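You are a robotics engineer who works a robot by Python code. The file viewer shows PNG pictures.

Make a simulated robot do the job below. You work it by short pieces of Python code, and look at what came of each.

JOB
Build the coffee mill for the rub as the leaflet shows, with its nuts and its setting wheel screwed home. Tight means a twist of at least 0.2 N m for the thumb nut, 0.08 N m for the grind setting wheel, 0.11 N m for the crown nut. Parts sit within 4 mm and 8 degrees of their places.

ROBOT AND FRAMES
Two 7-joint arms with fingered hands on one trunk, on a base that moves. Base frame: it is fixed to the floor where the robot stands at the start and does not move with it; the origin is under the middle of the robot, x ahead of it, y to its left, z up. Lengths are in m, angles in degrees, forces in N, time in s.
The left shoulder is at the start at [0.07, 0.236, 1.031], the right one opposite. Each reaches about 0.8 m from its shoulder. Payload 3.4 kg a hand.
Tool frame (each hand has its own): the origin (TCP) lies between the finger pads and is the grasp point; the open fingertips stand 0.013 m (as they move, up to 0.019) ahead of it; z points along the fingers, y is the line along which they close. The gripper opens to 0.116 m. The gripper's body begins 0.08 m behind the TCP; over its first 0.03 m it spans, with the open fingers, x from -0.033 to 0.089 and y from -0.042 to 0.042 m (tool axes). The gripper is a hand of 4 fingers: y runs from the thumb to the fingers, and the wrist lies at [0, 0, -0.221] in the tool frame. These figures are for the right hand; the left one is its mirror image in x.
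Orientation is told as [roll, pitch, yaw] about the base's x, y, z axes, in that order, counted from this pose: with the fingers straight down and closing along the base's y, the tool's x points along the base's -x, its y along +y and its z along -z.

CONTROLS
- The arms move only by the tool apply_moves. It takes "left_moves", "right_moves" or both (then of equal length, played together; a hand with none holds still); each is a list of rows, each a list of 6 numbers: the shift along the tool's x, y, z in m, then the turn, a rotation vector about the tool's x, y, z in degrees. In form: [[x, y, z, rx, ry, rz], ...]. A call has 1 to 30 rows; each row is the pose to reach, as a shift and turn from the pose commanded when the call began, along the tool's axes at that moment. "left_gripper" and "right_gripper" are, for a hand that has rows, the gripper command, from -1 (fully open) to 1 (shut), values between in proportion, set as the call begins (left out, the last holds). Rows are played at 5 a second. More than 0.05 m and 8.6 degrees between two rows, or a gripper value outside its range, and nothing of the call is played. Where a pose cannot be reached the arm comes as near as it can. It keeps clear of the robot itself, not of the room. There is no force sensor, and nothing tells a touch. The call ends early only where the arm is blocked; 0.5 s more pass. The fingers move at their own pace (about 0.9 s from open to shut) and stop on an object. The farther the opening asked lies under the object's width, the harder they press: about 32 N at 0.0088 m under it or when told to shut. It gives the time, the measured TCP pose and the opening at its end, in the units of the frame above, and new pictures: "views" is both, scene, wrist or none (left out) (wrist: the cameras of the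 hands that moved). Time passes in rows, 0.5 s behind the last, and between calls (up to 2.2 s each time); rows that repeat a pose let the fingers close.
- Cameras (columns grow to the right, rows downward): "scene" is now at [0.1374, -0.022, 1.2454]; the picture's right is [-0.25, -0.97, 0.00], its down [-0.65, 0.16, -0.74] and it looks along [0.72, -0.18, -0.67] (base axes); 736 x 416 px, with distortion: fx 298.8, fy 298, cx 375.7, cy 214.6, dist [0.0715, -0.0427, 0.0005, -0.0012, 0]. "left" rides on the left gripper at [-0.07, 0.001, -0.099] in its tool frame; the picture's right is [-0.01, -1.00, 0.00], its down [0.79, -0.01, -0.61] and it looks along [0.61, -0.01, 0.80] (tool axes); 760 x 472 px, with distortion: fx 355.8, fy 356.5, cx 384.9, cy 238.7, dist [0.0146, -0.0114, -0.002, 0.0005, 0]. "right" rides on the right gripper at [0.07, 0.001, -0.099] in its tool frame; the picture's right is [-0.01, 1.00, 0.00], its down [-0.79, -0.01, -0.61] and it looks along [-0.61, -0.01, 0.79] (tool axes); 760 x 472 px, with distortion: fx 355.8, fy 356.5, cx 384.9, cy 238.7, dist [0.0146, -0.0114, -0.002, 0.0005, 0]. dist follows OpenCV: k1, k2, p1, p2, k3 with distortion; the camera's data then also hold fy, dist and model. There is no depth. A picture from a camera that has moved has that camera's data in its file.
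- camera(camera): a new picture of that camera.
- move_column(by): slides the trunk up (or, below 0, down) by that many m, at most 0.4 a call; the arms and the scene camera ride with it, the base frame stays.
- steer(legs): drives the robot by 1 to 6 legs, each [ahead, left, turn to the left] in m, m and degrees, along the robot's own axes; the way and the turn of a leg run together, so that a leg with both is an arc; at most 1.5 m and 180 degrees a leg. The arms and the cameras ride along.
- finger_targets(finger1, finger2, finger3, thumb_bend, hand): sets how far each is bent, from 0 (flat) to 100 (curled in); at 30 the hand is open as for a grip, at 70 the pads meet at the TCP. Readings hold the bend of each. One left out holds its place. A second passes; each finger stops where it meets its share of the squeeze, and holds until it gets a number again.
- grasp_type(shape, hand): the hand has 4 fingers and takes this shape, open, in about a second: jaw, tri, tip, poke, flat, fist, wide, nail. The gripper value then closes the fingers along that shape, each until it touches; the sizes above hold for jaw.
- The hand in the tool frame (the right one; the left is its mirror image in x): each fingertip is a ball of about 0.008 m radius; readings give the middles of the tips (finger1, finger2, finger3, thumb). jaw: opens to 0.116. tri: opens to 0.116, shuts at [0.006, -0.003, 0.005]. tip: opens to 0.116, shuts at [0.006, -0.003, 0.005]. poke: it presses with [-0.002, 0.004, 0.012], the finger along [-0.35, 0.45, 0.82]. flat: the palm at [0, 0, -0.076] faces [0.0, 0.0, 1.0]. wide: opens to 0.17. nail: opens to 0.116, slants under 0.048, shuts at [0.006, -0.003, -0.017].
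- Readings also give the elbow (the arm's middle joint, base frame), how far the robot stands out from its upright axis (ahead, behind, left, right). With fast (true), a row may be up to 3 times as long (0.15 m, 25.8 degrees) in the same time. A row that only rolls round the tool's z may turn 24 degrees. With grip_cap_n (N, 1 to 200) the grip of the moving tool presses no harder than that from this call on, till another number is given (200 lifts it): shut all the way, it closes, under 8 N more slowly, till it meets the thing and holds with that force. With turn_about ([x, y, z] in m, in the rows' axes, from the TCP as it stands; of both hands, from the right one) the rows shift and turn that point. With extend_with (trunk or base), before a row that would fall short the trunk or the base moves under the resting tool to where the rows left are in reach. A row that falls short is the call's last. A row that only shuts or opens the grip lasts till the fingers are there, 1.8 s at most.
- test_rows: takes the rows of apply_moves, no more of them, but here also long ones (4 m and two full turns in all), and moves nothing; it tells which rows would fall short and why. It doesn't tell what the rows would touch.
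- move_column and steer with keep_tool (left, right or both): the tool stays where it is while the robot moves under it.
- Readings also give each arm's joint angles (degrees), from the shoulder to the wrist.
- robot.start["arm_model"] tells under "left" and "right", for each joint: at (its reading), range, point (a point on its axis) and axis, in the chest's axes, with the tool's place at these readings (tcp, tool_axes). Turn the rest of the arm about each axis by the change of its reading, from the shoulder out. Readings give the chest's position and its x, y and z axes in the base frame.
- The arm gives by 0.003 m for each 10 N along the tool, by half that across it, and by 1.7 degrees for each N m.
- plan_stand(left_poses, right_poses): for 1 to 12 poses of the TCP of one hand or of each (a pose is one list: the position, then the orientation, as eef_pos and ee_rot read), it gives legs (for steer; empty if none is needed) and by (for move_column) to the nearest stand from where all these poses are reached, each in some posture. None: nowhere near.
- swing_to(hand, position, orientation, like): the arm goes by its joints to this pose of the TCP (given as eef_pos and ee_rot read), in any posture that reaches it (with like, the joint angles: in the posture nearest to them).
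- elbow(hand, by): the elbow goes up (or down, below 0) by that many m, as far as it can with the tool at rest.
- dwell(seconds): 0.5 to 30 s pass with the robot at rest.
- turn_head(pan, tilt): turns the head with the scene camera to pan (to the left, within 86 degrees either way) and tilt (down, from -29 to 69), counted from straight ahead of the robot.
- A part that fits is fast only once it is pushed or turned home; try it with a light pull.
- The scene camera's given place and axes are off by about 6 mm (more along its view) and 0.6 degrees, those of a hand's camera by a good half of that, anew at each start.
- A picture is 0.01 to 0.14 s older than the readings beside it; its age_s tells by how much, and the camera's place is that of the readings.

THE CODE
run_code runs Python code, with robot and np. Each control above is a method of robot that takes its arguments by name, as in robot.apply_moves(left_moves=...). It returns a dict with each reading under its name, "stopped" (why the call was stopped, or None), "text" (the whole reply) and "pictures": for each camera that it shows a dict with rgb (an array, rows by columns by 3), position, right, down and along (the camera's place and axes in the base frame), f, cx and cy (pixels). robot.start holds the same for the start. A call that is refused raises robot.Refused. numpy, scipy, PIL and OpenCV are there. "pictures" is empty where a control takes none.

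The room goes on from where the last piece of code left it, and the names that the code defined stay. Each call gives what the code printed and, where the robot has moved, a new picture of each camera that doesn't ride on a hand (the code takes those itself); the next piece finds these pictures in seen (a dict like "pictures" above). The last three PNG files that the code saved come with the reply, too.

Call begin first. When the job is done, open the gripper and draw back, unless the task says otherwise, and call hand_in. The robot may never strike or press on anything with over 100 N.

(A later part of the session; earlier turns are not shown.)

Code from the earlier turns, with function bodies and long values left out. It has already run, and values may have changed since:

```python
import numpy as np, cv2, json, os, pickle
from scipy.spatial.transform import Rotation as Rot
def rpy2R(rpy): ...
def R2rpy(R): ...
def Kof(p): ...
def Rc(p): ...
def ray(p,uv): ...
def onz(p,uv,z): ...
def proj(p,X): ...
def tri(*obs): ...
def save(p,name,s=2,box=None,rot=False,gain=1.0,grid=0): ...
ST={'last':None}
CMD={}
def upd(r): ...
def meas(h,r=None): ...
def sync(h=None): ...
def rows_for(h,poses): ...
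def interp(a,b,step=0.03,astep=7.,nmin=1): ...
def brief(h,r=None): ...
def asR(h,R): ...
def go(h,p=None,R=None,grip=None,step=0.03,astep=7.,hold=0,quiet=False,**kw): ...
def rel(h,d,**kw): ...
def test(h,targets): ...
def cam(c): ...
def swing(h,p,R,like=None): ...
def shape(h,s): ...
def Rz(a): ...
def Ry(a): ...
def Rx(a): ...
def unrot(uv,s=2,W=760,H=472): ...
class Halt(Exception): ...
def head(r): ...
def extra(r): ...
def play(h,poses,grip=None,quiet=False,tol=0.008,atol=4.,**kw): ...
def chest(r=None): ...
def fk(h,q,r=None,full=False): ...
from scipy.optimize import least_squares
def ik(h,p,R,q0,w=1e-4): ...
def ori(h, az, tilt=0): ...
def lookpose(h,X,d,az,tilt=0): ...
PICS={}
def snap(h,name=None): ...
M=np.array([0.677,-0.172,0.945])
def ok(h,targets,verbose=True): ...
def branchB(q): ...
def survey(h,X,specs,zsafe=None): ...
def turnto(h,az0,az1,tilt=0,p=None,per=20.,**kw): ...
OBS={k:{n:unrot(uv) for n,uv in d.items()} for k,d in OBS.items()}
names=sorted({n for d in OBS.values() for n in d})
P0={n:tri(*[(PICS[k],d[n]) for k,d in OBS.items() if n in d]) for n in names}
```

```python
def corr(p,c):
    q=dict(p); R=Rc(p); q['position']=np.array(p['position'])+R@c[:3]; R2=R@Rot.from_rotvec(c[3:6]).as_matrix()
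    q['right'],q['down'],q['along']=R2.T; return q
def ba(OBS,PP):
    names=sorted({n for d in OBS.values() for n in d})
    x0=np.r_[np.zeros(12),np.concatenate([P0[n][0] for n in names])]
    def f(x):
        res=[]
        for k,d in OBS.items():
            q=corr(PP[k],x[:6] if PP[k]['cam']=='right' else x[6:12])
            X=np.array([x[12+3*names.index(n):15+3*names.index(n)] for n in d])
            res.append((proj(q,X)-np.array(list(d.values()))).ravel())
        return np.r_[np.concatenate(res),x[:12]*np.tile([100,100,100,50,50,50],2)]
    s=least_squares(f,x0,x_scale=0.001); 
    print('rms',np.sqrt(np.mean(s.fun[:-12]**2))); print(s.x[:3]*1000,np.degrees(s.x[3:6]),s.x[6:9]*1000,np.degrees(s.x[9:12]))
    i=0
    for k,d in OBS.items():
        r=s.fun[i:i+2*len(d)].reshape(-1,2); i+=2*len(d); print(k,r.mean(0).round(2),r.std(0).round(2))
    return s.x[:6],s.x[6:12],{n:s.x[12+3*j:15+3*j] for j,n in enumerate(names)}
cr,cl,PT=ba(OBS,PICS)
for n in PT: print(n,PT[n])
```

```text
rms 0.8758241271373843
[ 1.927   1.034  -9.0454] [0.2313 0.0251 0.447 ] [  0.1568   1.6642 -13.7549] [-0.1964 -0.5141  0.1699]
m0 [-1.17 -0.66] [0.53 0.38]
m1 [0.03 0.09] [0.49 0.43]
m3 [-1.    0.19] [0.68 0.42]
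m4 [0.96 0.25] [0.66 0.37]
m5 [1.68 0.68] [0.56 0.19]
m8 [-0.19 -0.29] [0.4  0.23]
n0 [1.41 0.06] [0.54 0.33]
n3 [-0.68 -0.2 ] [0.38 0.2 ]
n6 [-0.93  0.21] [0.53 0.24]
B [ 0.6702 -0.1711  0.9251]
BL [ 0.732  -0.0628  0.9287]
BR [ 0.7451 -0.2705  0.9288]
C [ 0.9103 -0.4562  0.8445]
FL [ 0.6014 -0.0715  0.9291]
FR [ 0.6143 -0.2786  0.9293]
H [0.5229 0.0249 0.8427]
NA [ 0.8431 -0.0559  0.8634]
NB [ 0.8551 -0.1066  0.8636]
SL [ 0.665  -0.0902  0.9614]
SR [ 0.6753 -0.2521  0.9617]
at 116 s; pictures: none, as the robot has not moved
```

```python
survey('left',M,[('n8',-175,10,0.36),('n9',-175,10,0.19),('n10',-90,10,0.185),('n11',-90,10,0.40),('n12',-50,15,0.40),('n13',-25,15,0.36),('n14',-25,15,0.18),('n15',-25,15,0.28)])
go('left',(0.66,0.14,1.2),ori('left',-30))
go('right',(0.68,-0.2,1.24),ori('right',20))
survey('right',M,[('m10',10,15,0.38),('m11',10,15,0.18),('m12',10,15,0.28),('m13',50,15,0.40)])
go('right',(0.69,-0.16,1.2),ori('right',50)); turnto('right',50,180)
survey('right',M,[('m14',180,10,0.38),('m15',180,10,0.185),('m16',270,10,0.185),('m17',270,10,0.38)])
go('right',(0.69,-0.17,1.2),ori('right',270))
turnto('right',270,90)
go('right',(0.62,-0.42,1.27),ori('right',90))
```

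```text
t=117.2 left pos=[ 0.7923 -0.1589  1.1519] rot=[0.0, -10.2, 4.9] err_mm=[ 0.8  0.5 -1.7] erot=[ 0.  -0.2 -0.1] w=0.17 bend=[0.0, 0.0, 0.0, 0.0] J=[115.9, 4.8, -99.8, 78.1, -73.2, 86.0, -14.0] stop=None
t=119.1 left pos=[ 0.7128 -0.1672  1.0013] rot=[0.0, -10.3, 4.9] err_mm=[-0.3  0.7 -2. ] erot=[ 0.  -0.3 -0.1] w=0.17 bend=[0.0, 0.0, 0.0, 0.0] J=[108.6, 4.3, -110.9, 100.2, -85.0, 69.5, 8.3] stop=None
t=122.1 left pos=[ 0.6775 -0.1386  0.9968] rot=[-0.2, -10.2, 90.0] err_mm=[ 1.3 -0.6 -2.1] erot=[ 0.2 -0.2 -0. ] w=0.17 bend=[0.0, 0.0, 0.0, 0.0] J=[110.9, 1.3, -114.4, 98.2, -71.3, 74.9, 88.1] stop=None
t=124.4 left pos=[ 0.6737 -0.0369  1.1886] rot=[-0.2, -10.1, 89.9] err_mm=[-0.3  1.4 -0.3] erot=[ 0.1 -0.2 -0.1] w=0.17 bend=[0.0, 0.0, 0.0, 0.0] J=[130.3, 25.5, -102.3, 107.6, -56.3, 95.7, 76.5] stop=None
t=126.5 left pos=[ 0.6036 -0.0873  1.1973] rot=[-0.3, -15.0, 130.0] err_mm=[ 0.8  0.9 -2.3] erot=[ 0.2 -0.2 -0.1] w=0.17 bend=[0.0, 0.0, 0.0, 0.0] J=[136.7, 14.7, -103.6, 104.8, -38.7, 93.6, 120.2] stop=None
t=128.1 left pos=[ 0.5899 -0.1324  1.1616] rot=[-0.4, -15.2, 155.3] err_mm=[ 1.5  1.2 -1.2] erot=[0.4 0.  0.2] w=0.17 bend=[0.0, 0.0, 0.0, 0.0] J=[137.2, 7.7, -109.0, 103.4, -32.5, 82.1, 142.8] stop=None
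t=129.9 left pos=[ 0.6521 -0.16    0.9962] rot=[-0.1, -15.1, 155.2] err_mm=[ 0.1  1.2 -0.8] erot=[0.1 0.1 0.2] w=0.17 bend=[0.0, 0.0, 0.0, 0.0] J=[117.6, -5.8, -123.7, 90.7, -44.6, 67.2, 137.3] stop=None
t=131.3 left pos=[ 0.6177 -0.1465  1.0881] rot=[-0.1, -15.0, 155.3] err_mm=[ 1.  -0.7 -1. ] erot=[ 0.1 -0.   0.3] w=0.17 bend=[0.0, 0.0, 0.0, 0.0] J=[129.6, 2.3, -115.3, 100.7, -38.7, 74.1, 141.0] stop=None
t=134.3 left pos=[0.6596 0.1425 1.1971] rot=[-0.1, 0.3, 150.2] err_mm=[-0.4  2.5 -2.9] erot=[-0.1 -0.3  0.2] w=0.17 bend=[0.0, 0.0, 0.0, 0.0] J=[148.6, 66.8, -120.1, 122.9, -59.2, 99.4, 112.8] stop=None
t=136.9 right pos=[ 0.6805 -0.197   1.2397] rot=[0.1, -0.1, 20.2] err_mm=[ 0.5  3.  -0.3] erot=[ 0.1 -0.1  0.2] w=0.168 bend=[0.0, 0.0, 0.0, 3.0] J=[149.8, 28.3, -117.4, 104.9, -39.8, 86.0, 131.5] stop=None
t=138.6 right pos=[ 0.5743 -0.1874  1.1812] rot=[0.0, 14.9, 9.9] err_mm=[ 0.4 -0.1 -0. ] erot=[ 0.  -0.1 -0.1] w=0.168 bend=[0.0, 0.0, 0.0, 3.0] J=[150.4, 27.4, -118.2, 120.3, -27.6, 80.7, 148.5] stop=None
t=140.7 right pos=[ 0.6488 -0.1752  0.9979] rot=[-0.2, 15.0, 10.0] err_mm=[-1.2  0.7  0.9] erot=[-0.2 -0.   0.1] w=0.168 bend=[0.0, 0.0, 0.0, 3.0] J=[126.8, 12.8, -134.0, 110.6, -44.5, 58.5, 143.3] stop=None
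t=142.2 right pos=[ 0.6131 -0.1808  1.0915] rot=[-0.1, 14.9, 10.0] err_mm=[1.2 0.8 2.4] erot=[-0.1 -0.1  0. ] w=0.168 bend=[0.0, 0.0, 0.0, 3.0] J=[140.0, 20.6, -126.8, 118.6, -36.9, 68.2, 145.6] stop=None
t=144.1 right pos=[ 0.6034 -0.2537  1.1999] rot=[0.1, 14.7, 50.1] err_mm=[0.6 2.1 0.3] erot=[ 0.3 -0.1  0.1] w=0.168 bend=[0.0, 0.0, 0.0, 3.0] J=[147.9, 36.0, -115.5, 120.3, -39.7, 94.7, 109.6] stop=None
t=145.6 right pos=[ 0.6899 -0.1585  1.2012] rot=[0.1, -0.1, 49.9] err_mm=[-0.1  1.5  1.2] erot=[ 0.1  0.  -0.1] w=0.168 bend=[0.0, 0.0, 0.0, 3.0] J=[140.8, 23.0, -113.3, 103.5, -45.1, 81.8, 107.3] stop=None
t=147.7 right pos=[ 0.6894 -0.1582  1.2025] rot=[0.2, -0.1, 179.8] err_mm=[-0.6  1.8  2.5] erot=[-0.2  0.1 -0.2] w=0.168 bend=[0.0, 0.0, 0.0, 3.0] J=[121.6, 26.6, -92.2, 102.9, -59.8, 95.4, -12.6] stop=None
t=149.1 right pos=[ 0.8014 -0.1731  1.1732] rot=[0.1, 10.0, 180.0] err_mm=[-0.   1.7  2. ] erot=[-0.1 -0.  -0. ] w=0.168 bend=[0.0, 0.0, 0.0, 3.0] J=[117.3, 24.6, -98.3, 91.1, -74.5, 88.7, -24.7] stop=None
t=151.1 right pos=[ 0.7127 -0.1726  1.0008] rot=[0.0, 10.1, 179.9] err_mm=[1.7 0.3 1.9] erot=[-0.  -0.1 -0.1] w=0.168 bend=[0.0, 0.0, 0.0, 3.0] J=[107.1, 28.9, -112.0, 118.8, -93.8, 70.6, -0.5] stop=None
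t=154.3 right pos=[ 0.6783 -0.1362  0.9991] rot=[-0.2, 10.0, -90.3] err_mm=[0.4 1.8 0.2] erot=[ 0.   0.2 -0.3] w=0.168 bend=[0.0, 0.0, 0.0, 3.0] J=[101.8, 30.9, -107.3, 118.1, -85.3, 65.4, -94.8] stop=None
t=156.4 right pos=[ 0.6795 -0.046   1.171 ] rot=[-0.1, 9.8, -89.8] err_mm=[-0.3  1.6 -0.2] erot=[-0.2  0.1  0.2] w=0.168 bend=[0.0, 0.0, 0.0, 3.0] J=[115.9, 13.1, -90.5, 97.3, -63.4, 82.1, -95.6] stop=None
t=157.9 right pos=[ 0.6902 -0.1672  1.2003] rot=[0.1, 0.0, -89.7] err_mm=[0.2 2.8 0.3] erot=[ 0.  -0.1  0.3] w=0.168 bend=[0.0, 0.0, 0.0, 3.0] J=[120.4, 28.8, -91.2, 104.7, -60.8, 96.1, -102.9] stop=None
t=160.3 right pos=[ 0.6906 -0.1674  1.2003] rot=[0.2, -0.2, 89.7] err_mm=[0.6 2.6 0.3] erot=[ 0.2  0.2 -0.3] w=0.168 bend=[0.0, 0.0, 0.0, 3.0] J=[146.3, 22.5, -119.5, 104.6, -40.6, 78.8, 63.4] stop=None
t=163.4 right pos=[ 0.6182 -0.4194  1.2704] rot=[0.1, -0.2, 89.9] err_mm=[-1.8  0.6  0.4] erot=[ 0.2  0.1 -0.1] w=0.168 bend=[0.0, 0.0, 0.0, 3.0] J=[161.8, 72.6, -119.1, 117.6, -52.3, 115.7, 48.7] stop=None
at 163 s; pictures: scene
```

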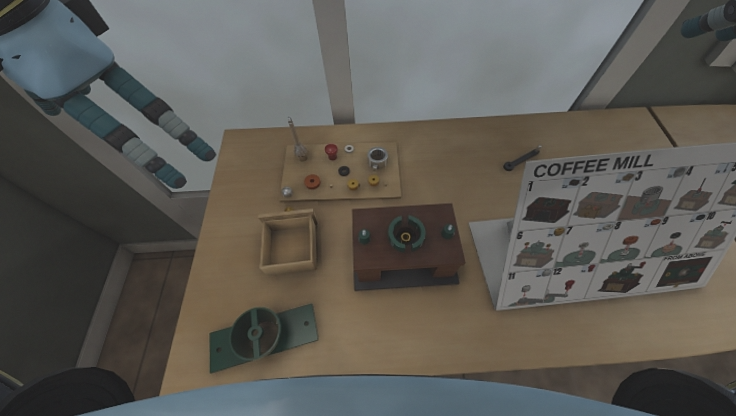

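```python
lib6=r'''
from scipy.ndimage import map_coordinates, gaussian_filter
def smooth(p):
    if '_s' not in p: p['_s']=gaussian_filter(p['rgb'].astype(np.float32),(0.7,0.7,0))
    return p['_s']
def edgepts(p,uv,nr,rng=3.,st=0.25,img=None,sign=None):
    im=smooth(p) if img is None else img
    s=np.arange(-rng-0.5,rng+0.51,st)
    P=uv[:,None,:]+s[None,:,None]*nr[:,None,:]
    if im.ndim==2: im=im[...,None]
    V=np.stack([map_coordinates(im[...,c],[P[...,1],P[...,0]],order=1,mode='nearest') for c in range(im.shape[2])],-1)
    k=int(round(0.5/st)); D=(V[:,2*k:]-V[:,:-2*k]); G=np.linalg.norm(D,axis=-1) if sign is None else np.maximum(0,sign*D.sum(-1)); ss=s[k:-k]
    i=G.argmax(1); g=G.max(1)
    W=np.clip(G-0.7*g[:,None],0,None)*(np.abs(ss[None]-ss[i][:,None])<1.6)
    off=(W*ss).sum(1)/np.maximum(W.sum(1),1e-9)
    H,Wd=im.shape[:2]
    good=(i>0)&(i<len(ss)-1)&(uv[:,0]>3)&(uv[:,0]<Wd-4)&(uv[:,1]>3)&(uv[:,1]<H-4)
    return uv+off[:,None]*nr,g,good
def projf(p,X):
    Xc=(np.atleast_2d(X)-p['position'])@np.array([p['right'],p['down'],p['along']]).T
    x=Xc[:,0]/Xc[:,2]; y=Xc[:,1]/Xc[:,2]; k1,k2,p1,p2,k3=p['dist']; r2=x*x+y*y; g=1+k1*r2+k2*r2*r2
    return np.c_[p['f']*(x*g+2*p1*x*y+p2*(r2+2*x*x))+p['cx'],p['fy']*(y*g+p1*(r2+2*y*y)+2*p2*x*y)+p['cy']]
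def normals(p,X,Tn):
    a=projf(p,X); b=projf(p,X+Tn*1e-4); t=b-a; t/=np.linalg.norm(t,axis=1)[:,None]; return a,np.c_[-t[:,1],t[:,0]]
def corr(p,c):
    q=dict(p); R=Rc(p); q['position']=np.array(p['position'])+R@c[:3]; R2=R@Rot.from_rotvec(c[3:6]).as_matrix()
    q['right'],q['down'],q['along']=R2.T; return q
def circ(c,r,a0=0,a1=360,n=48):
    a=np.radians(np.linspace(a0,a1,n,endpoint=(a1-a0)%360!=0)); return np.array(c)+r*np.c_[np.cos(a),np.sin(a),0*a],np.c_[-np.sin(a),np.cos(a),0*a]
'''
open('lib6.py','w').write(lib6); exec(lib6)
for p in PICS.values(): smooth(p)
# hand masks: pixels that stay constant
def handmask(h):
    A=np.stack([p['rgb'].astype(float) for p in PICS.values() if p['cam']==h]); m=np.median(A,0)
    return (m[...,0]<m[...,2]+6)&(A.std(0).mean(-1)<30)
HM={h:cv2.dilate(cv2.morphologyEx(handmask(h).astype(np.uint8),cv2.MORPH_OPEN,np.ones((9,9),np.uint8)),np.ones((15,15),np.uint8)) for h in ['left','right']}
save(np.hstack([np.dstack([HM[h]*255]*3) for h in HM]).astype(np.uint8),'a',s=0.5)
def millmodel(m):
    cx,cy,yaw,z,a,b=m[:6]; Rm=Rz(np.degrees(yaw)); s=np.linspace(-.9,.9,14); X=[];Tn=[];N=[]
    for sg in (1,-1):
        X.append(np.c_[sg*a+0*s,b*s,0*s]); Tn.append(np.tile([0,1.,0],(14,1))); N.append(np.tile([sg,0.,0],(14,1)))
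        X.append(np.c_[a*s,sg*b+0*s,0*s]); Tn.append(np.tile([1.,0,0],(14,1))); N.append(np.tile([0,sg,0.],(14,1)))
    return np.vstack(X)@Rm.T+[cx,cy,z],np.vstack(Tn)@Rm.T,np.vstack(N)@Rm.T
def brass(p,q,B):
    uv=projf(q,B)[0]; x,y=int(uv[0]),int(uv[1]); R=int(0.0125*356/np.linalg.norm(q['position']-B))+4
    im=p['rgb'][y-R:y+R+1,x-R:x+R+1].astype(float); w=((im[...,0]+im[...,1])/2-im[...,2]); m=(w>0.45*np.percentile(w,97))&(im[...,1]>0.6*im[...,0])
    n,lab,st,_=cv2.connectedComponentsWithStats(cv2.morphologyEx(m.astype(np.uint8),cv2.MORPH_CLOSE,np.ones((2,2),np.uint8)))
    j=1+st[1:,4].argmax(); s=st[j]; return np.array([x-R+s[0]+(s[2]-1)/2-.5,y-R+s[1]+(s[3]-1)/2-.5])
m=np.array([0.6732,-0.1709,np.radians(3.6),0.929,0.0655,0.1038])
C0={'right':cr.copy(),'left':cl.copy()}
keys=list(PICS); PN={k:np.zeros(6) for k in keys}
def getE(k,rng,shift=None):
    p=PICS[k]; q=corr(corr(p,C0[p['cam']]),PN[k]); X,Tn,N=millmodel(m); uv,nr=normals(q,X,Tn)
    e,g,good=edgepts(p,uv,nr,rng)
    hid=((q['position']-X)*N).sum(1)<0.002
    ui=np.clip(uv.round().astype(int),0,[759,471]); good&=HM[p['cam']][ui[:,1],ui[:,0]]==0
    good&= (hid&(g>12))|((rng<=2)&(g>3))
    return e,nr,good
from scipy.sparse import lil_matrix
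for it,rng in enumerate([9,4,2,2]):
    E={k:getE(k,rng) for k in keys}
    x0=np.r_[C0['right'],C0['left'],m,np.concatenate([PN[k] for k in keys])]
    def f(x):
        X=millmodel(x[12:18])[0]; out=[]
        for j,k in enumerate(keys):
            p=PICS[k]; pn=x[18+6*j:24+6*j]; q=corr(corr(p,x[:6] if p['cam']=='right' else x[6:12]),pn); e,nr,g=E[k]
            r=((projf(q,X)-e)*nr).sum(1)*g/0.6; r=np.sign(r)*np.sqrt(2*np.log1p(r*r/2))
            out.append(np.r_[r,pn[:3]/0.0008,pn[3:]/np.radians(0.1)])
        return np.r_[np.concatenate(out),x[:12]/np.tile([.005,.005,.01,.01,.01,.01],2)]
    Sp=lil_matrix((62*len(keys)+12,len(x0)),dtype=int); Sp[:,:18]=1
    for j in range(len(keys)): Sp[62*j:62*j+62,18+6*j:24+6*j]=1
    s=least_squares(f,x0,jac_sparsity=Sp,x_scale=1e-3,max_nfev=25,tr_options=dict(atol=1e-10,btol=1e-10))
    x=s.x; C0={'right':x[:6],'left':x[6:12]}; m=x[12:18]; PN={k:x[18+6*j:24+6*j] for j,k in enumerate(keys)}
    print(s.cost,[ (C0[h][:3]*1000,np.degrees(C0[h][3:])) for h in C0],m)
for k in keys: print(k,E[k][2].sum(),(Rc(PICS[k])@PN[k][:3]*1000).round(1),np.degrees(PN[k][3:]).round(2))
```

```text
310.0072016893785 [(array([ 1.0226, -0.7396,  3.8982]), array([ 0.3038,  0.2314, -0.37  ])), (array([-1.5057, -0.6122, -0.159 ]), array([-0.2414, -0.0644, -0.5222]))] [ 0.6732 -0.1706  0.079   0.9264  0.0629  0.0999]
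107.42430328029025 [(array([ 1.0128, -0.7899,  3.9278]), array([ 0.2951,  0.2274, -0.3254])), (array([-1.473 , -0.6379, -0.138 ]), array([-0.2444, -0.0761, -0.4864]))] [ 0.6732 -0.1706  0.0782  0.9263  0.0629  0.0999]
146.89199596826796 [(array([ 1.2191, -0.3756,  2.7484]), array([ 0.2775,  0.1911, -0.3505])), (array([-1.7435,  0.0992, -1.1965]), array([-0.2096, -0.0229, -0.4881]))] [ 0.6732 -0.1706  0.0785  0.9274  0.063   0.1   ]
158.44953738976233 [(array([ 1.2237, -0.3164,  2.7211]), array([ 0.2827,  0.1887, -0.3367])), (array([-1.7325,  0.1699, -1.2242]), array([-0.2039, -0.0264, -0.471 ]))] [ 0.6732 -0.1706  0.0782  0.9275  0.063   0.0999]
m0 42 [-0.7 -0.6  0.9] [0.03 0.02 0.02]
m1 56 [0.5 0.1 0.9] [-0.05  0.02  0.02]
m3 48 [-0.   0.1  0. ] [-0.04 -0.05 -0.  ]
m4 45 [ 0.3  0.7 -0.2] [-0.03  0.1   0.01]
m5 50 [-0.4 -0.6 -0.1] [-0.05  0.07  0.02]
m6 56 [-0.1 -0.3 -1.1] [ 0.09 -0.    0.01]
m7 40 [-0.7 -1.5 -2.6] [ 0.03 -0.09 -0.07]
m8 47 [-0.4  0.3 -0.3] [-0.02 -0.03  0.04]
m9 56 [-0.7  0.5  0.4] [ 0.04 -0.02 -0.07]
n0 45 [-0.   1.2  0.4] [-0.    0.07  0.05]
n1 55 [-0.6  0.5 -0.2] [0.03 0.   0.01]
n2 50 [-0.8 -0.2 -0.3] [ 0.04 -0.01 -0.01]
n3 48 [-0.8  0.3 -0.1] [ 0.01 -0.03 -0.03]
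n4 56 [-0.1 -0.2  1. ] [-0.03 -0.01 -0.03]
n5 40 [-1.3 -1.7 -1.8] [-0.01 -0.01  0.  ]
n6 54 [0.2 1.  0.4] [-0.06 -0.06 -0.06]
n7 56 [-1.   0.2 -0.2] [ 0.05 -0.03  0.01]
n8 52 [1.2 0.7 0.1] [ 0.06 -0.07  0.03]
n9 56 [-0.   0.3 -0.6] [ 0.01 -0.02  0.01]
n10 51 [ 0.4  0.  -0. ] [0.01 0.01 0.02]
n11 48 [0.6 0.1 0.6] [-0.02  0.06  0.04]
n12 52 [ 1.  -0.1 -0.7] [-0.04  0.07  0.02]
n13 46 [0.4 0.5 0.7] [-0.04  0.05 -0.02]
n14 56 [ 0.  -0.3 -0.4] [-0.02 -0.   -0.02]
n15 48 [-0.3  0.3  1. ] [-0.01 -0.   -0.04]
m10 45 [ 0.5 -0.4  0.6] [-0.07 -0.04 -0.06]
m11 55 [ 0.7 -0.4  0.2] [ 0.01 -0.02 -0.02]
m12 47 [-0.  -0.5  0.1] [-0.01 -0.03 -0.03]
m13 49 [ 0.2 -0.1 -0.4] [ 0.02 -0.03  0.01]
m14 52 [ 0.6 -0.5 -0.4] [0.03 0.06 0.06]
m15 55 [0.7 0.3 0.8] [ 0.05 -0.04  0.07]
m16 52 [0.4 0.4 0.9] [ 0.02  0.07 -0.06]
m17 51 [ 0.2 -0.3  0.2] [-0.04  0.02  0.02]
at 163 s; pictures: a.png
```

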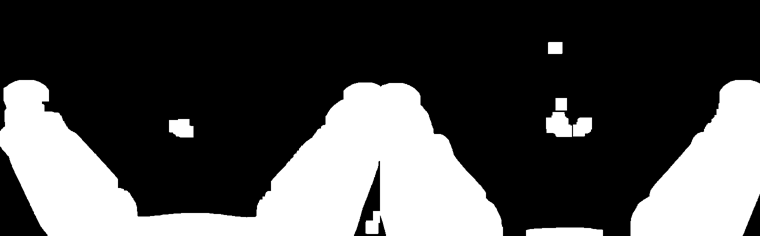

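```python
CAL={h:C0[h].copy() for h in C0}
pickle.dump(CAL,open('cal.pkl','wb'))
CP={k:corr(corr(PICS[k],CAL[PICS[k]['cam']]),PN[k]) for k in keys}
MC=np.array([m[0],m[1],m[3]]); MY=np.degrees(m[2]); RM=Rz(MY)
def tomill(X): return (np.array(X)-MC)@RM
def frommill(x): return MC+np.array(x)@RM.T
for n in names:
    X,e=tri(*[(CP[k],d[n]) for k,d in OBS.items() if n in d]); print(n,X,tomill(X),max(e))
def T2(**kw):
    X,e=tri(*[(CP[k],unrot(uv)) for k,uv in kw.items()]); return X,tomill(X),max(e)
print('open BL',T2(m0=(570,745),m4=(678,803),n0=(697,830),m3=(568,614)))
print('open BR',T2(m0=(879,806),m4=(945,701),n0=(948,682)))
print('open TL',T2(m4=(665,752),n0=(690,781),m0=(528,684),m3=(538,545)))
print('open TR',T2(m4=(982,639),n0=(986,614),m0=(904,754)))
print('base FL top',T2(m0=(415,762),m4=(539,903),m3=(475,573)))
print('base FR top',T2(m0=(1038,889),m4=(1078,695),n0=(1069,654)))
print('tray corner',T2(m8=(470,591),n3=(446,592),m1=(779,229),m3=(922,434)))
print('leaflet base',T2(m0=(1137,551),m1=(1099,389),m3=(1117,716),m5=(365,773),n6=(340,727)))
for k in ['n11','n13','m14']: save(PICS[k],k,rot=True,gain=1.1)
```

```text
B [ 0.6704 -0.1708  0.9235] [-0.0029 -0.     -0.004 ] 0.0005
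BL [ 0.728  -0.0662  0.927 ] [ 0.0628  0.0998 -0.0005] 0.0005
BR [ 0.7436 -0.2654  0.927 ] [ 0.0628 -0.1    -0.0005] 0.0005
C [ 0.9014 -0.4373  0.8485] [ 0.2066 -0.2837 -0.079 ] 0.0005
FL [ 0.603  -0.0762  0.9273] [-0.0626  0.0997 -0.0002] 0.0005
FR [ 0.6183 -0.275   0.9272] [-0.0629 -0.0998 -0.0003] 0.0014
H [0.5266 0.0148 0.8445] [-0.1317  0.1963 -0.083 ] 0.0009
NA [ 0.8347 -0.0581  0.8639] [ 0.1697  0.0995 -0.0636] 0.0005
NB [ 0.8469 -0.1067  0.8642] [ 0.1781  0.0502 -0.0633] 0.0007
SL [ 0.6642 -0.0933  0.9584] [-0.0029  0.0778  0.0309] 0.0005
SR [ 0.6765 -0.2486  0.9585] [-0.0029 -0.078   0.031 ] 0.0004
open BL (array([ 0.6065, -0.1232,  0.8527]), array([-0.0628,  0.0525, -0.0748]), 0.0004)
open BR (array([ 0.6147, -0.2289,  0.8537]), array([-0.0629, -0.0535, -0.0738]), 0.0004)
open TL (array([ 0.6063, -0.1245,  0.9141]), array([-0.0632,  0.0512, -0.0134]), 0.0003)
open TR (array([ 0.614 , -0.2267,  0.9144]), array([-0.0635, -0.0513, -0.0131]), 0.0005)
base FL top (array([ 0.5888, -0.0734,  0.8498]), array([-0.0766,  0.1035, -0.0777]), 0.0005)
base FR top (array([ 0.6051, -0.2807,  0.8501]), array([-0.0766, -0.1044, -0.0774]), 0.0005)
tray corner (array([ 0.8092, -0.1709,  0.8459]), array([ 0.1356, -0.0109, -0.0816]), 0.001)
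leaflet base (array([ 0.7457, -0.3206,  0.8414]), array([ 0.0605, -0.1552, -0.0861]), 0.0009)
at 163 s; pictures: n11.png, n13.png, m14.png
```

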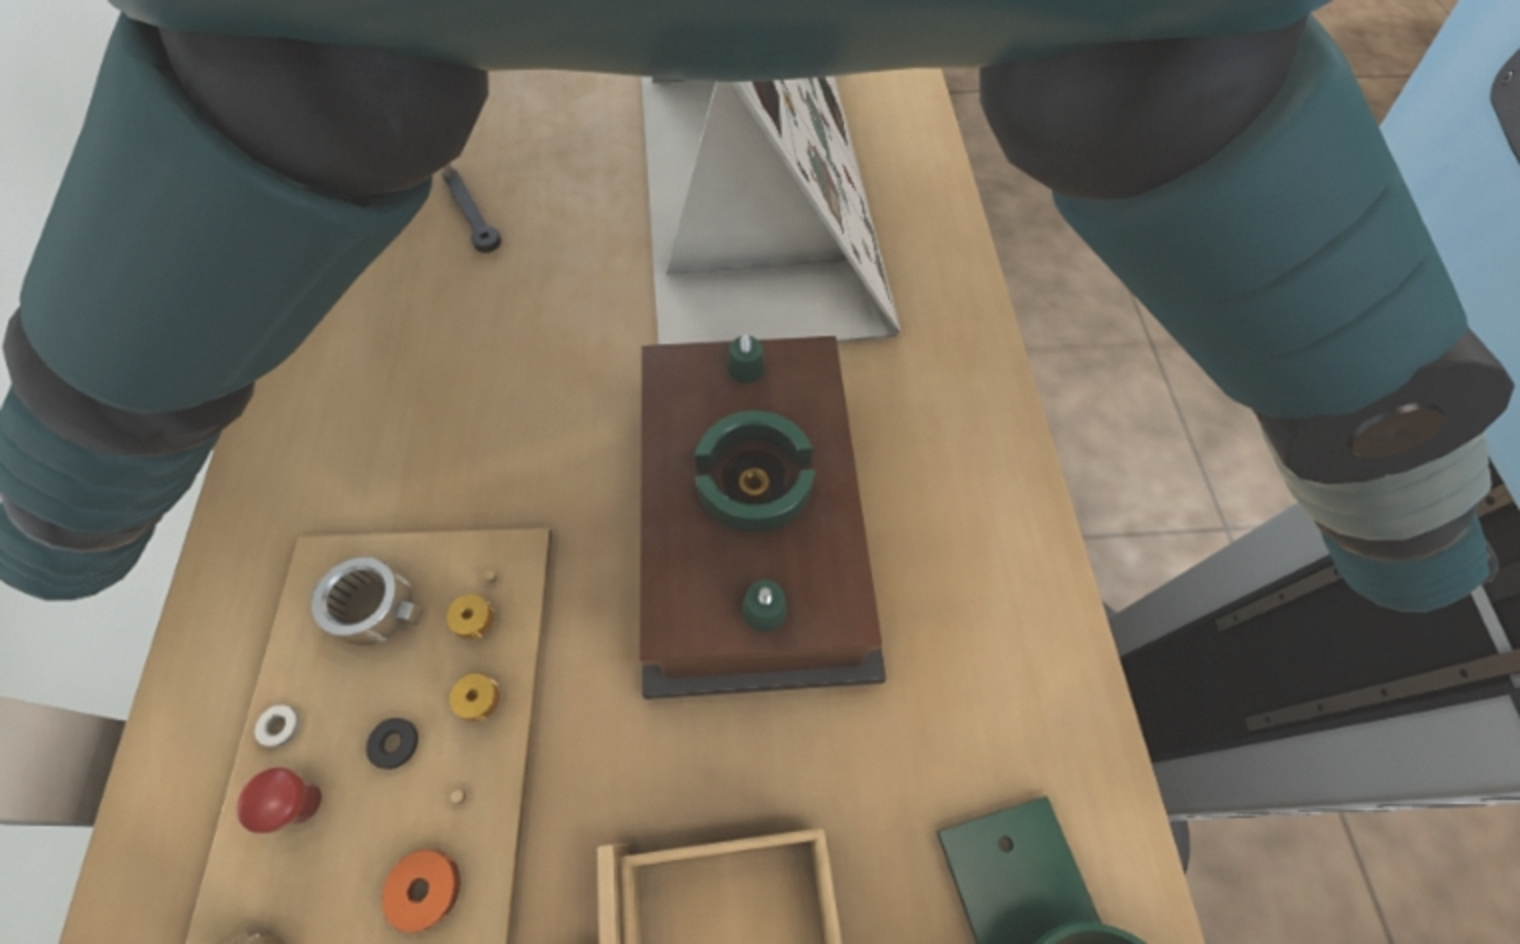

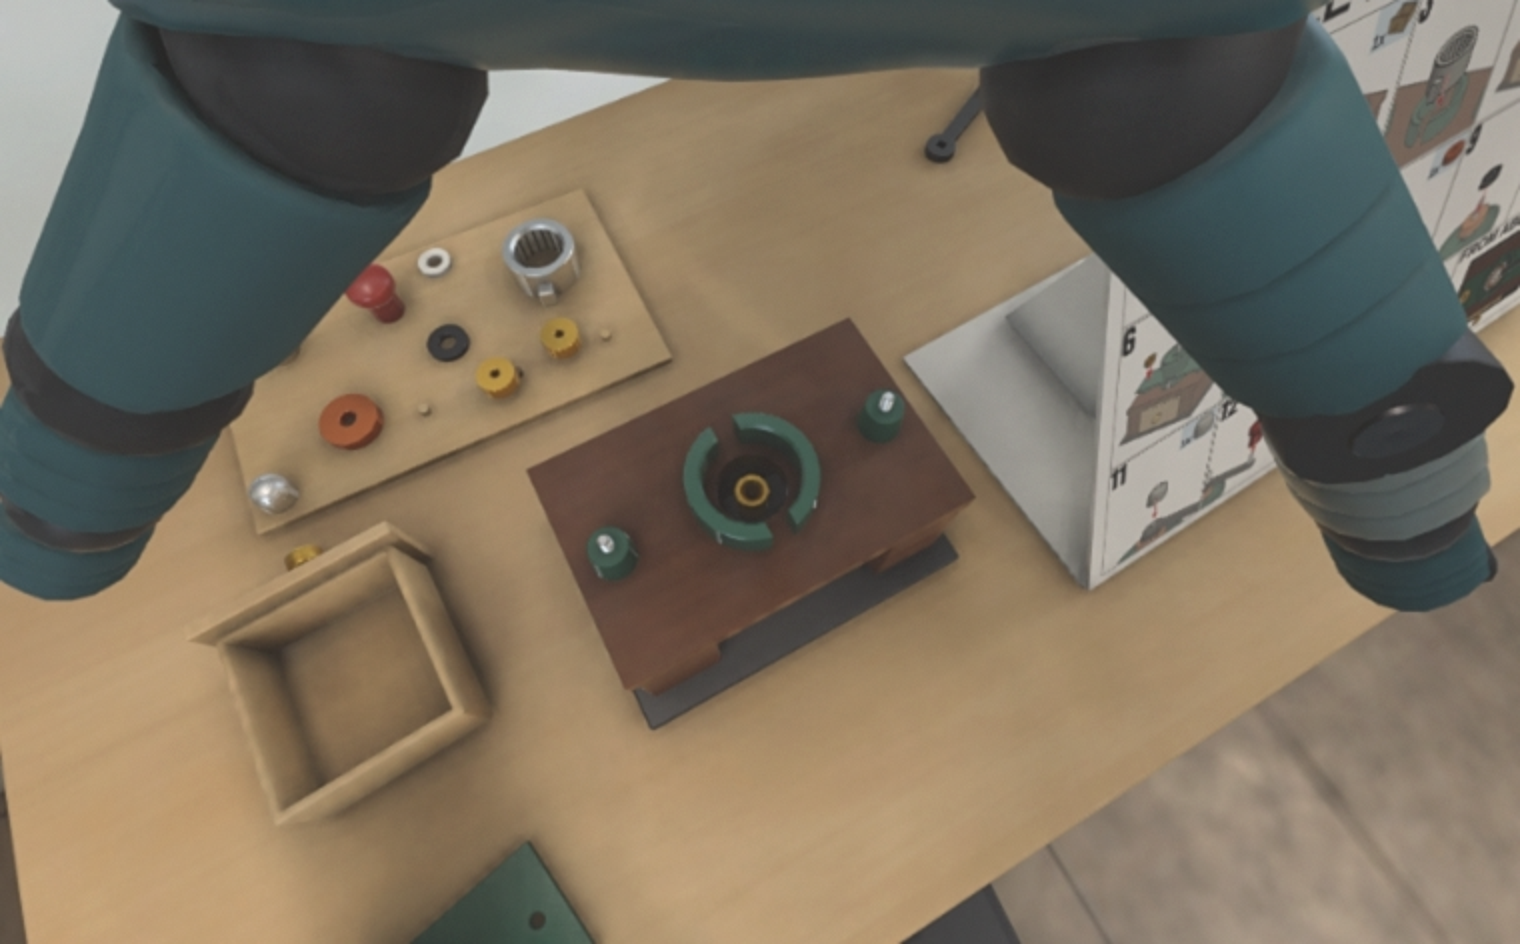

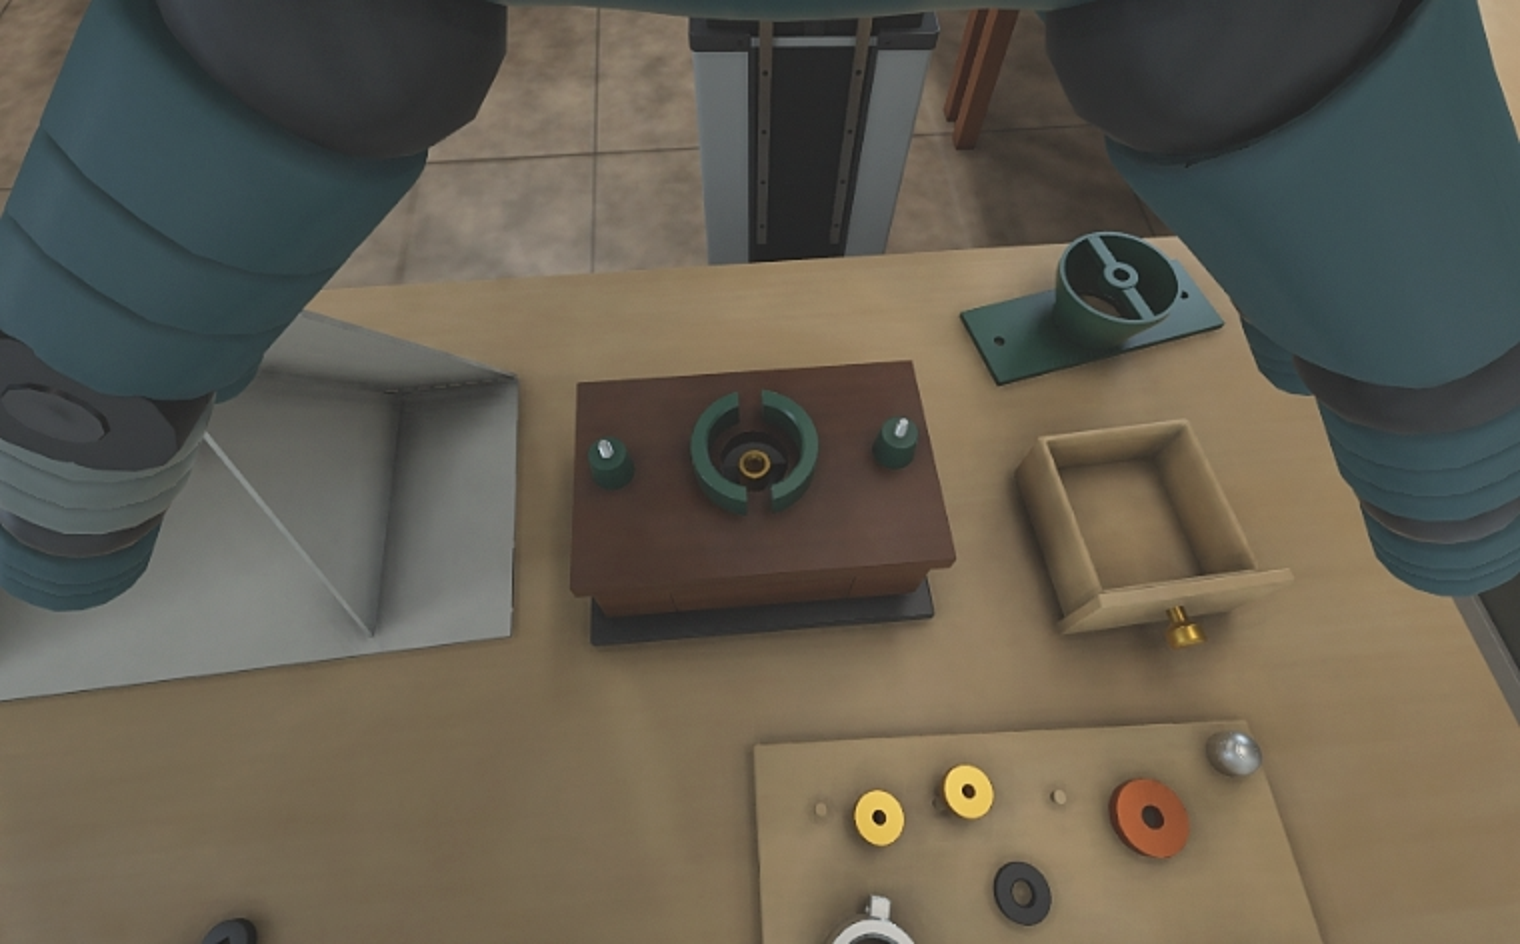

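```python
def snap(h,name=None):
    r=robot.camera(camera=h); p=dict(r['pictures'][h]); p['cam']=h
    if h!='scene':
        p['tcp'],p['Q']=meas(h); p['cmd']=CMD[h]; p['tips']=ST['last'][h+'_fingertips']; p['J']=ST['last'][h+'_joint angles']
        p['raw']=(p['position'].copy(),Rc(p))
        p=corr(p,CAL[h])
    if name: CP[name]=p
    return p
D0=np.array([0.69,0.062,0.87])
survey('left',D0,[('d0',-20,20,0.25),('d1',-90,10,0.25),('d2',-175,10,0.26)])
for k in ['d0','d1','d2']: save(CP[k],k,rot=True,gain=1.1)
```

```text
t=165.7 left pos=[0.6487 0.0774 0.9907] rot=[-0.1, -20.0, 160.1] err_mm=[ 0.4  1.8 -0.1] erot=[ 0.1 -0.   0.1] w=0.17 bend=[0.0, 0.0, 0.0, 0.0] J=[113.0, 44.1, -125.4, 116.9, -68.8, 80.6, 132.1] stop=None
t=168.8 left pos=[0.6907 0.1284 0.9806] rot=[-0.3, -10.3, 90.0] err_mm=[ 2.2  2.3 -0.7] erot=[ 0.3 -0.3 -0.1] w=0.17 bend=[0.0, 0.0, 0.0, 0.0] J=[112.4, 56.5, -124.3, 125.7, -93.4, 79.8, 66.5] stop=None
t=172.1 left pos=[0.7599 0.0727 0.9885] rot=[0.0, -10.2, 4.9] err_mm=[ 1.5  3.1 -1.7] erot=[ 0.  -0.2 -0.1] w=0.17 bend=[0.0, 0.0, 0.0, 0.0] J=[111.1, 49.5, -121.1, 117.8, -94.8, 67.3, -17.7] stop=None
at 172 s; pictures: scene, d0.png, d1.png, d2.png
```

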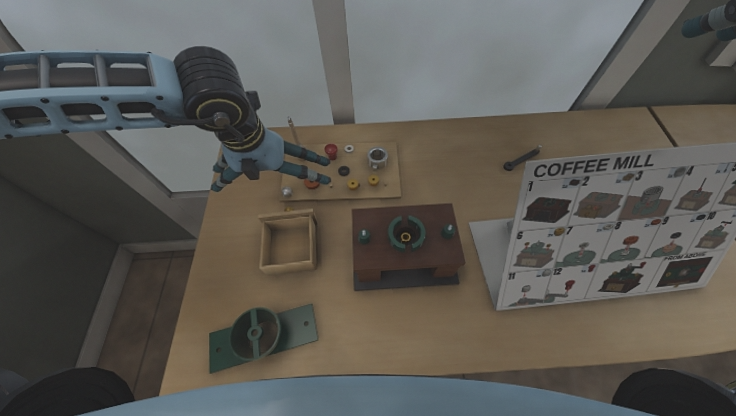

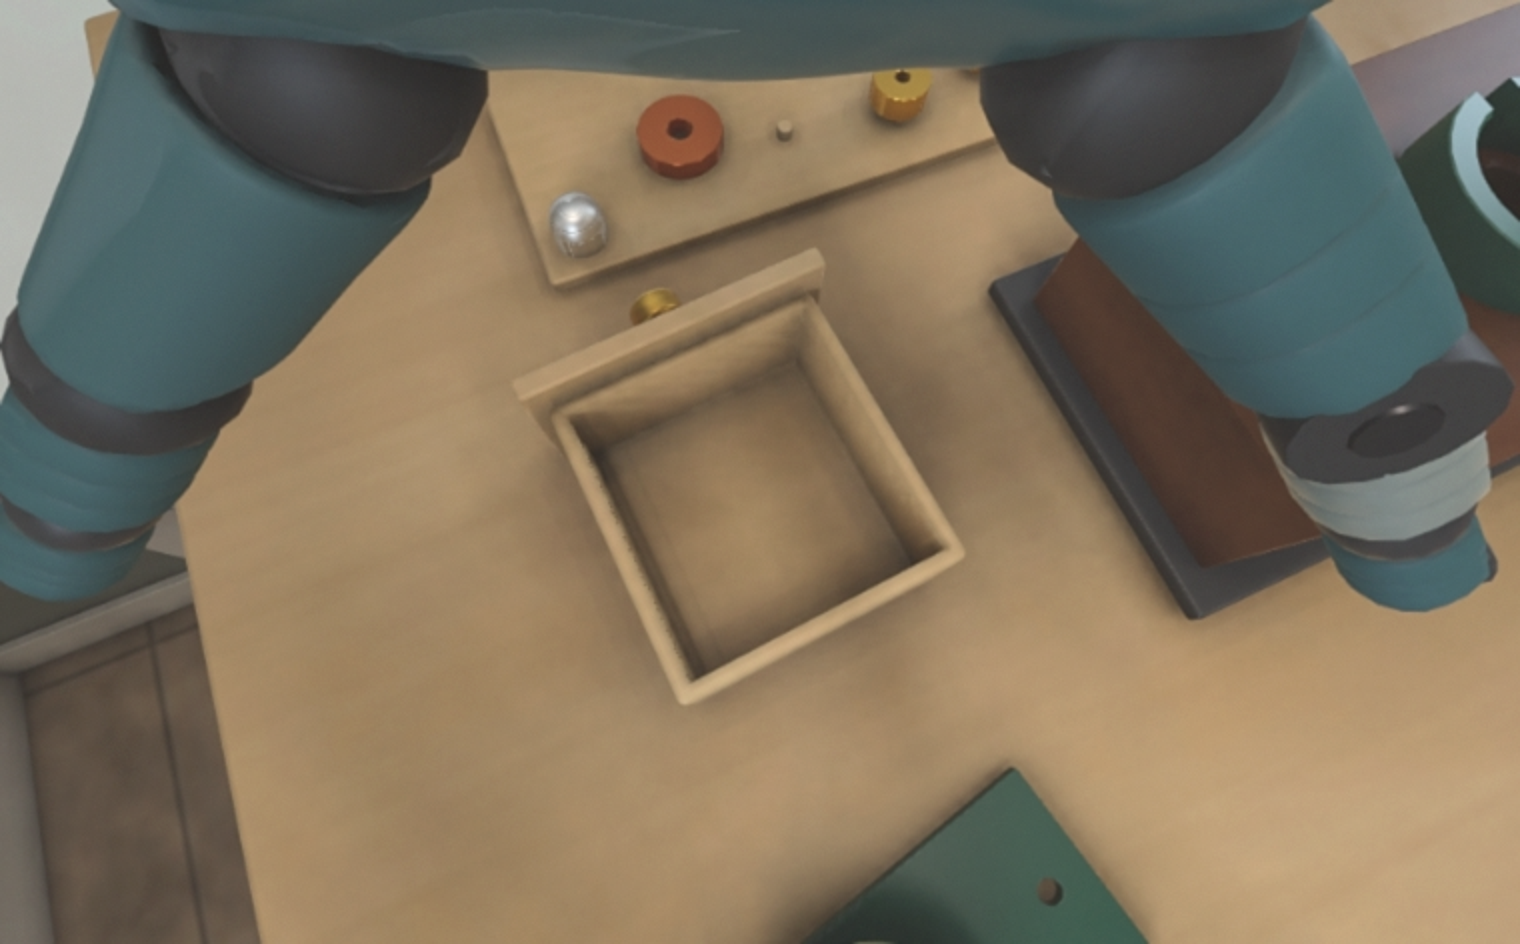

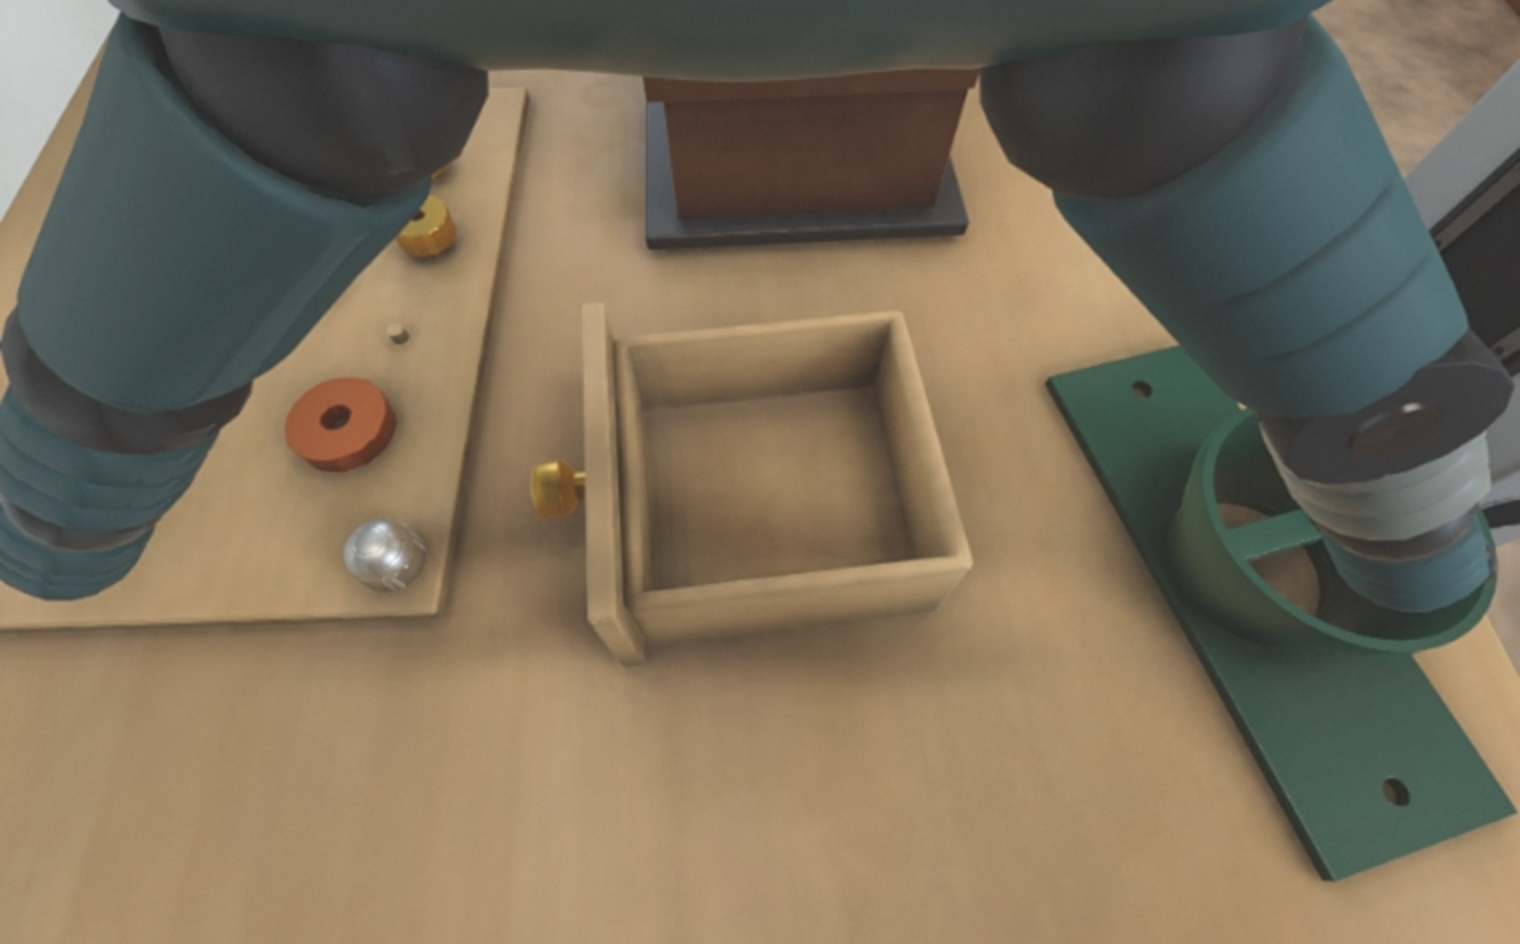

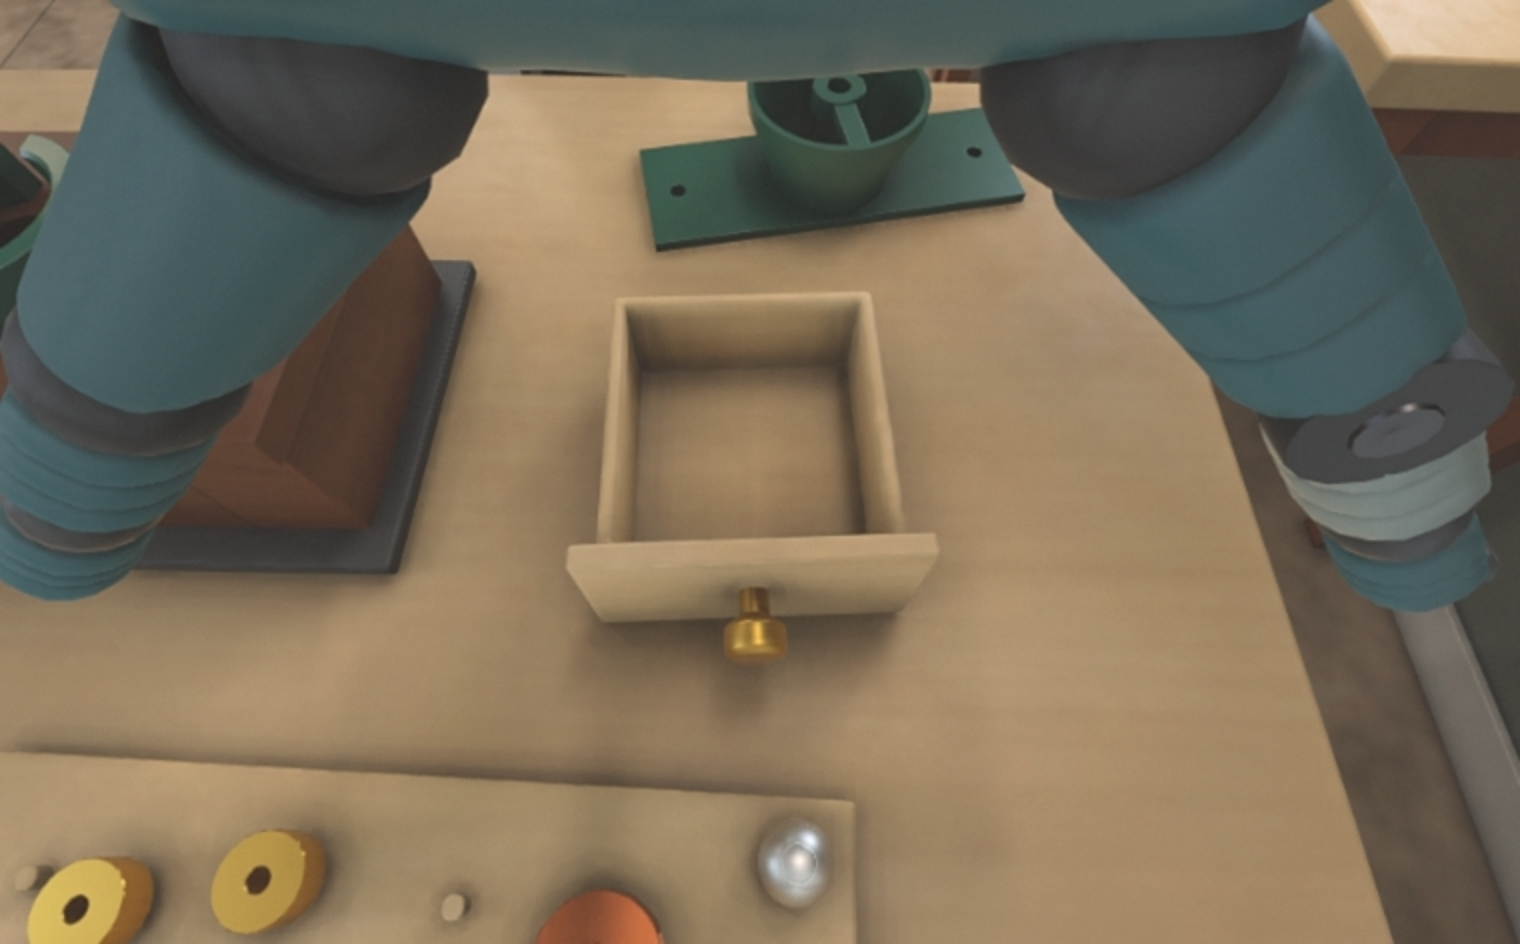

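```python
def T3(**kw):
    X,e=tri(*[(CP[k],unrot(uv)) for k,uv in kw.items()]); return X,max(e)
DP={}
DP['backR']=T3(d0=(965,551),d1=(902,312),d2=(615,298))
DP['backL']=T3(d0=(683,704),d1=(972,564),d2=(870,292))
DP['plateRout']=T3(d0=(816,248),d1=(583,305))
DP['plateRin']=T3(d0=(824,265),d1=(604,303),d2=(568,546))
DP['plateLout']=T3(d0=(513,383),d1=(588,619),d2=(938,549))
DP['plateLin']=T3(d0=(522,400),d1=(614,617),d2=(936,533))
DP['plateLbot']=T3(d1=(623,665),d2=(897,613))
DP['knob']=T3(d1=(548,488),d2=(756,642))
DP['holeR']=T3(d0=(1049,891),d1=(1142,388),d2=(678,190),m14=(999,341))
DP['holeL']=T3(d1=(1396,792),d2=(974,152),m14=(1185,295))
DP['hub']=T3(d2=(839,85),m14=(1121,275))
DP['hopBR']=T3(d0=(1013,768),d1=(1047,380),d2=(656,246),m14=(999,381))
DP['hopBL']=T3(d1=(1332,880),d2=(1024,195),m14=(1223,322))
DP['hopFR']=T3(d2=(640,151),m14=(961,314))
DP['wheel']=T3(d0=(680,128),d1=(336,416),m14=(1152,817))
DP['crown']=T3(d0=(577,220),d1=(380,552),d2=(796,860),m14=(1236,753))
for k,v_ in DP.items(): print(k,v_)
a=DP['backL'][0]-DP['backR'][0]; b=DP['plateLin'][0]-DP['plateRin'][0]
print(np.linalg.norm(a),np.degrees(np.arctan2(-a[0],a[1])),np.linalg.norm(b),np.degrees(np.arctan2(-b[0],b[1])))
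cb=(DP['backL'][0]+DP['backR'][0])/2; cf=(DP['plateLin'][0]+DP['plateRin'][0])/2; d=cf-cb; print(cb,cf,np.linalg.norm(d[:2]),np.degrees(np.arctan2(d[1],d[0])))
```

```text
backR (array([0.6345, 0.0085, 0.8855]), 0.0011)
backL (array([0.6208, 0.1059, 0.8855]), 0.0004)
plateRout (array([0.748 , 0.0163, 0.8955]), 0.0002)
plateRin (array([0.7401, 0.0164, 0.8968]), 0.0003)
plateLout (array([0.7311, 0.1272, 0.8992]), 0.0012)
plateLin (array([0.7249, 0.1265, 0.8977]), 0.001)
plateLbot (array([0.7322, 0.127 , 0.8361]), 0.0005)
knob (array([0.7572, 0.0756, 0.8718]), 0.0004)
holeR (array([0.5285, 0.0142, 0.8455]), 0.0008)
holeL (array([0.4863, 0.1638, 0.8473]), 0.0012)
hub (array([0.5068, 0.0886, 0.893 ]), 0.0005)
hopBR (array([0.5647, 0.0089, 0.8437]), 0.0021)
hopBL (array([0.5107, 0.1883, 0.8434]), 0.0019)
hopFR (array([ 0.5021, -0.0104,  0.8454]), 0.0002)
wheel (array([0.847 , 0.0392, 0.8576]), 0.0009)
crown (array([0.816 , 0.0935, 0.8579]), 0.0011)
0.09827460988916227 7.969741971428028 0.11113660776544486 7.853093664674579
[0.6276 0.0572 0.8855] [0.7325 0.0714 0.8973] 0.10584505556304197 7.72772146613043
at 172 s; pictures: none, as the robot has not moved
```

```python
go('left',(0.70,0.067,1.05),ori('left',-175))
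shape('left','jaw')
DY=7.8; dd=Rz(DY)@[1,0,0]
G=cf-0.034*dd; G[2]=0.873; print(G)
turnto('left',-175,DY)
print(ok('left',[(G,ori('left',DY))]))
go('left',G+[0,0,0.045],ori('left',DY),hold=1)
save(snap('left','t'),'a',rot=True)
```

```text
t=173.3 left pos=[0.7005 0.0695 1.0491] rot=[0.2, -0.1, 4.9] err_mm=[ 0.5  2.5 -0.9] erot=[ 0.2 -0.1 -0.1] w=0.17 bend=[0.0, 0.0, 0.0, 0.0] J=[117.5, 53.6, -115.0, 122.9, -78.1, 79.6, -20.4] stop=None
left jaw 0.1148 [29.0, 29.0, 29.0, 30.0] [[-0.0188, 0.0663, 0.004], [0.0193, 0.0675, 0.0042], [0.0185, -0.0677, 0.0047], [-0.0194, -0.0666, 0.0042]]
[0.6988 0.0668 0.873 ]
t=176.7 left pos=[0.7018 0.0681 1.0481] rot=[-0.2, 0.1, -172.2] err_mm=[ 1.8  1.1 -1.9] erot=[ 0.2 -0.1  0. ] w=0.1149 bend=[30.0, 30.0, 30.0, 30.0] J=[127.3, 49.5, -126.6, 122.8, -73.5, 72.6, 160.9] stop=None
True
t=178.3 left pos=[0.6993 0.0676 0.9183] rot=[-0.1, 0.0, -172.4] err_mm=[0.5 0.8 0.3] erot=[ 0.1  0.  -0.2] w=0.1149 bend=[30.0, 30.0, 30.0, 30.0] J=[103.3, 48.3, -125.0, 119.3, -94.7, 64.1, 167.0] stop=None
at 178 s; pictures: scene, a.png
```

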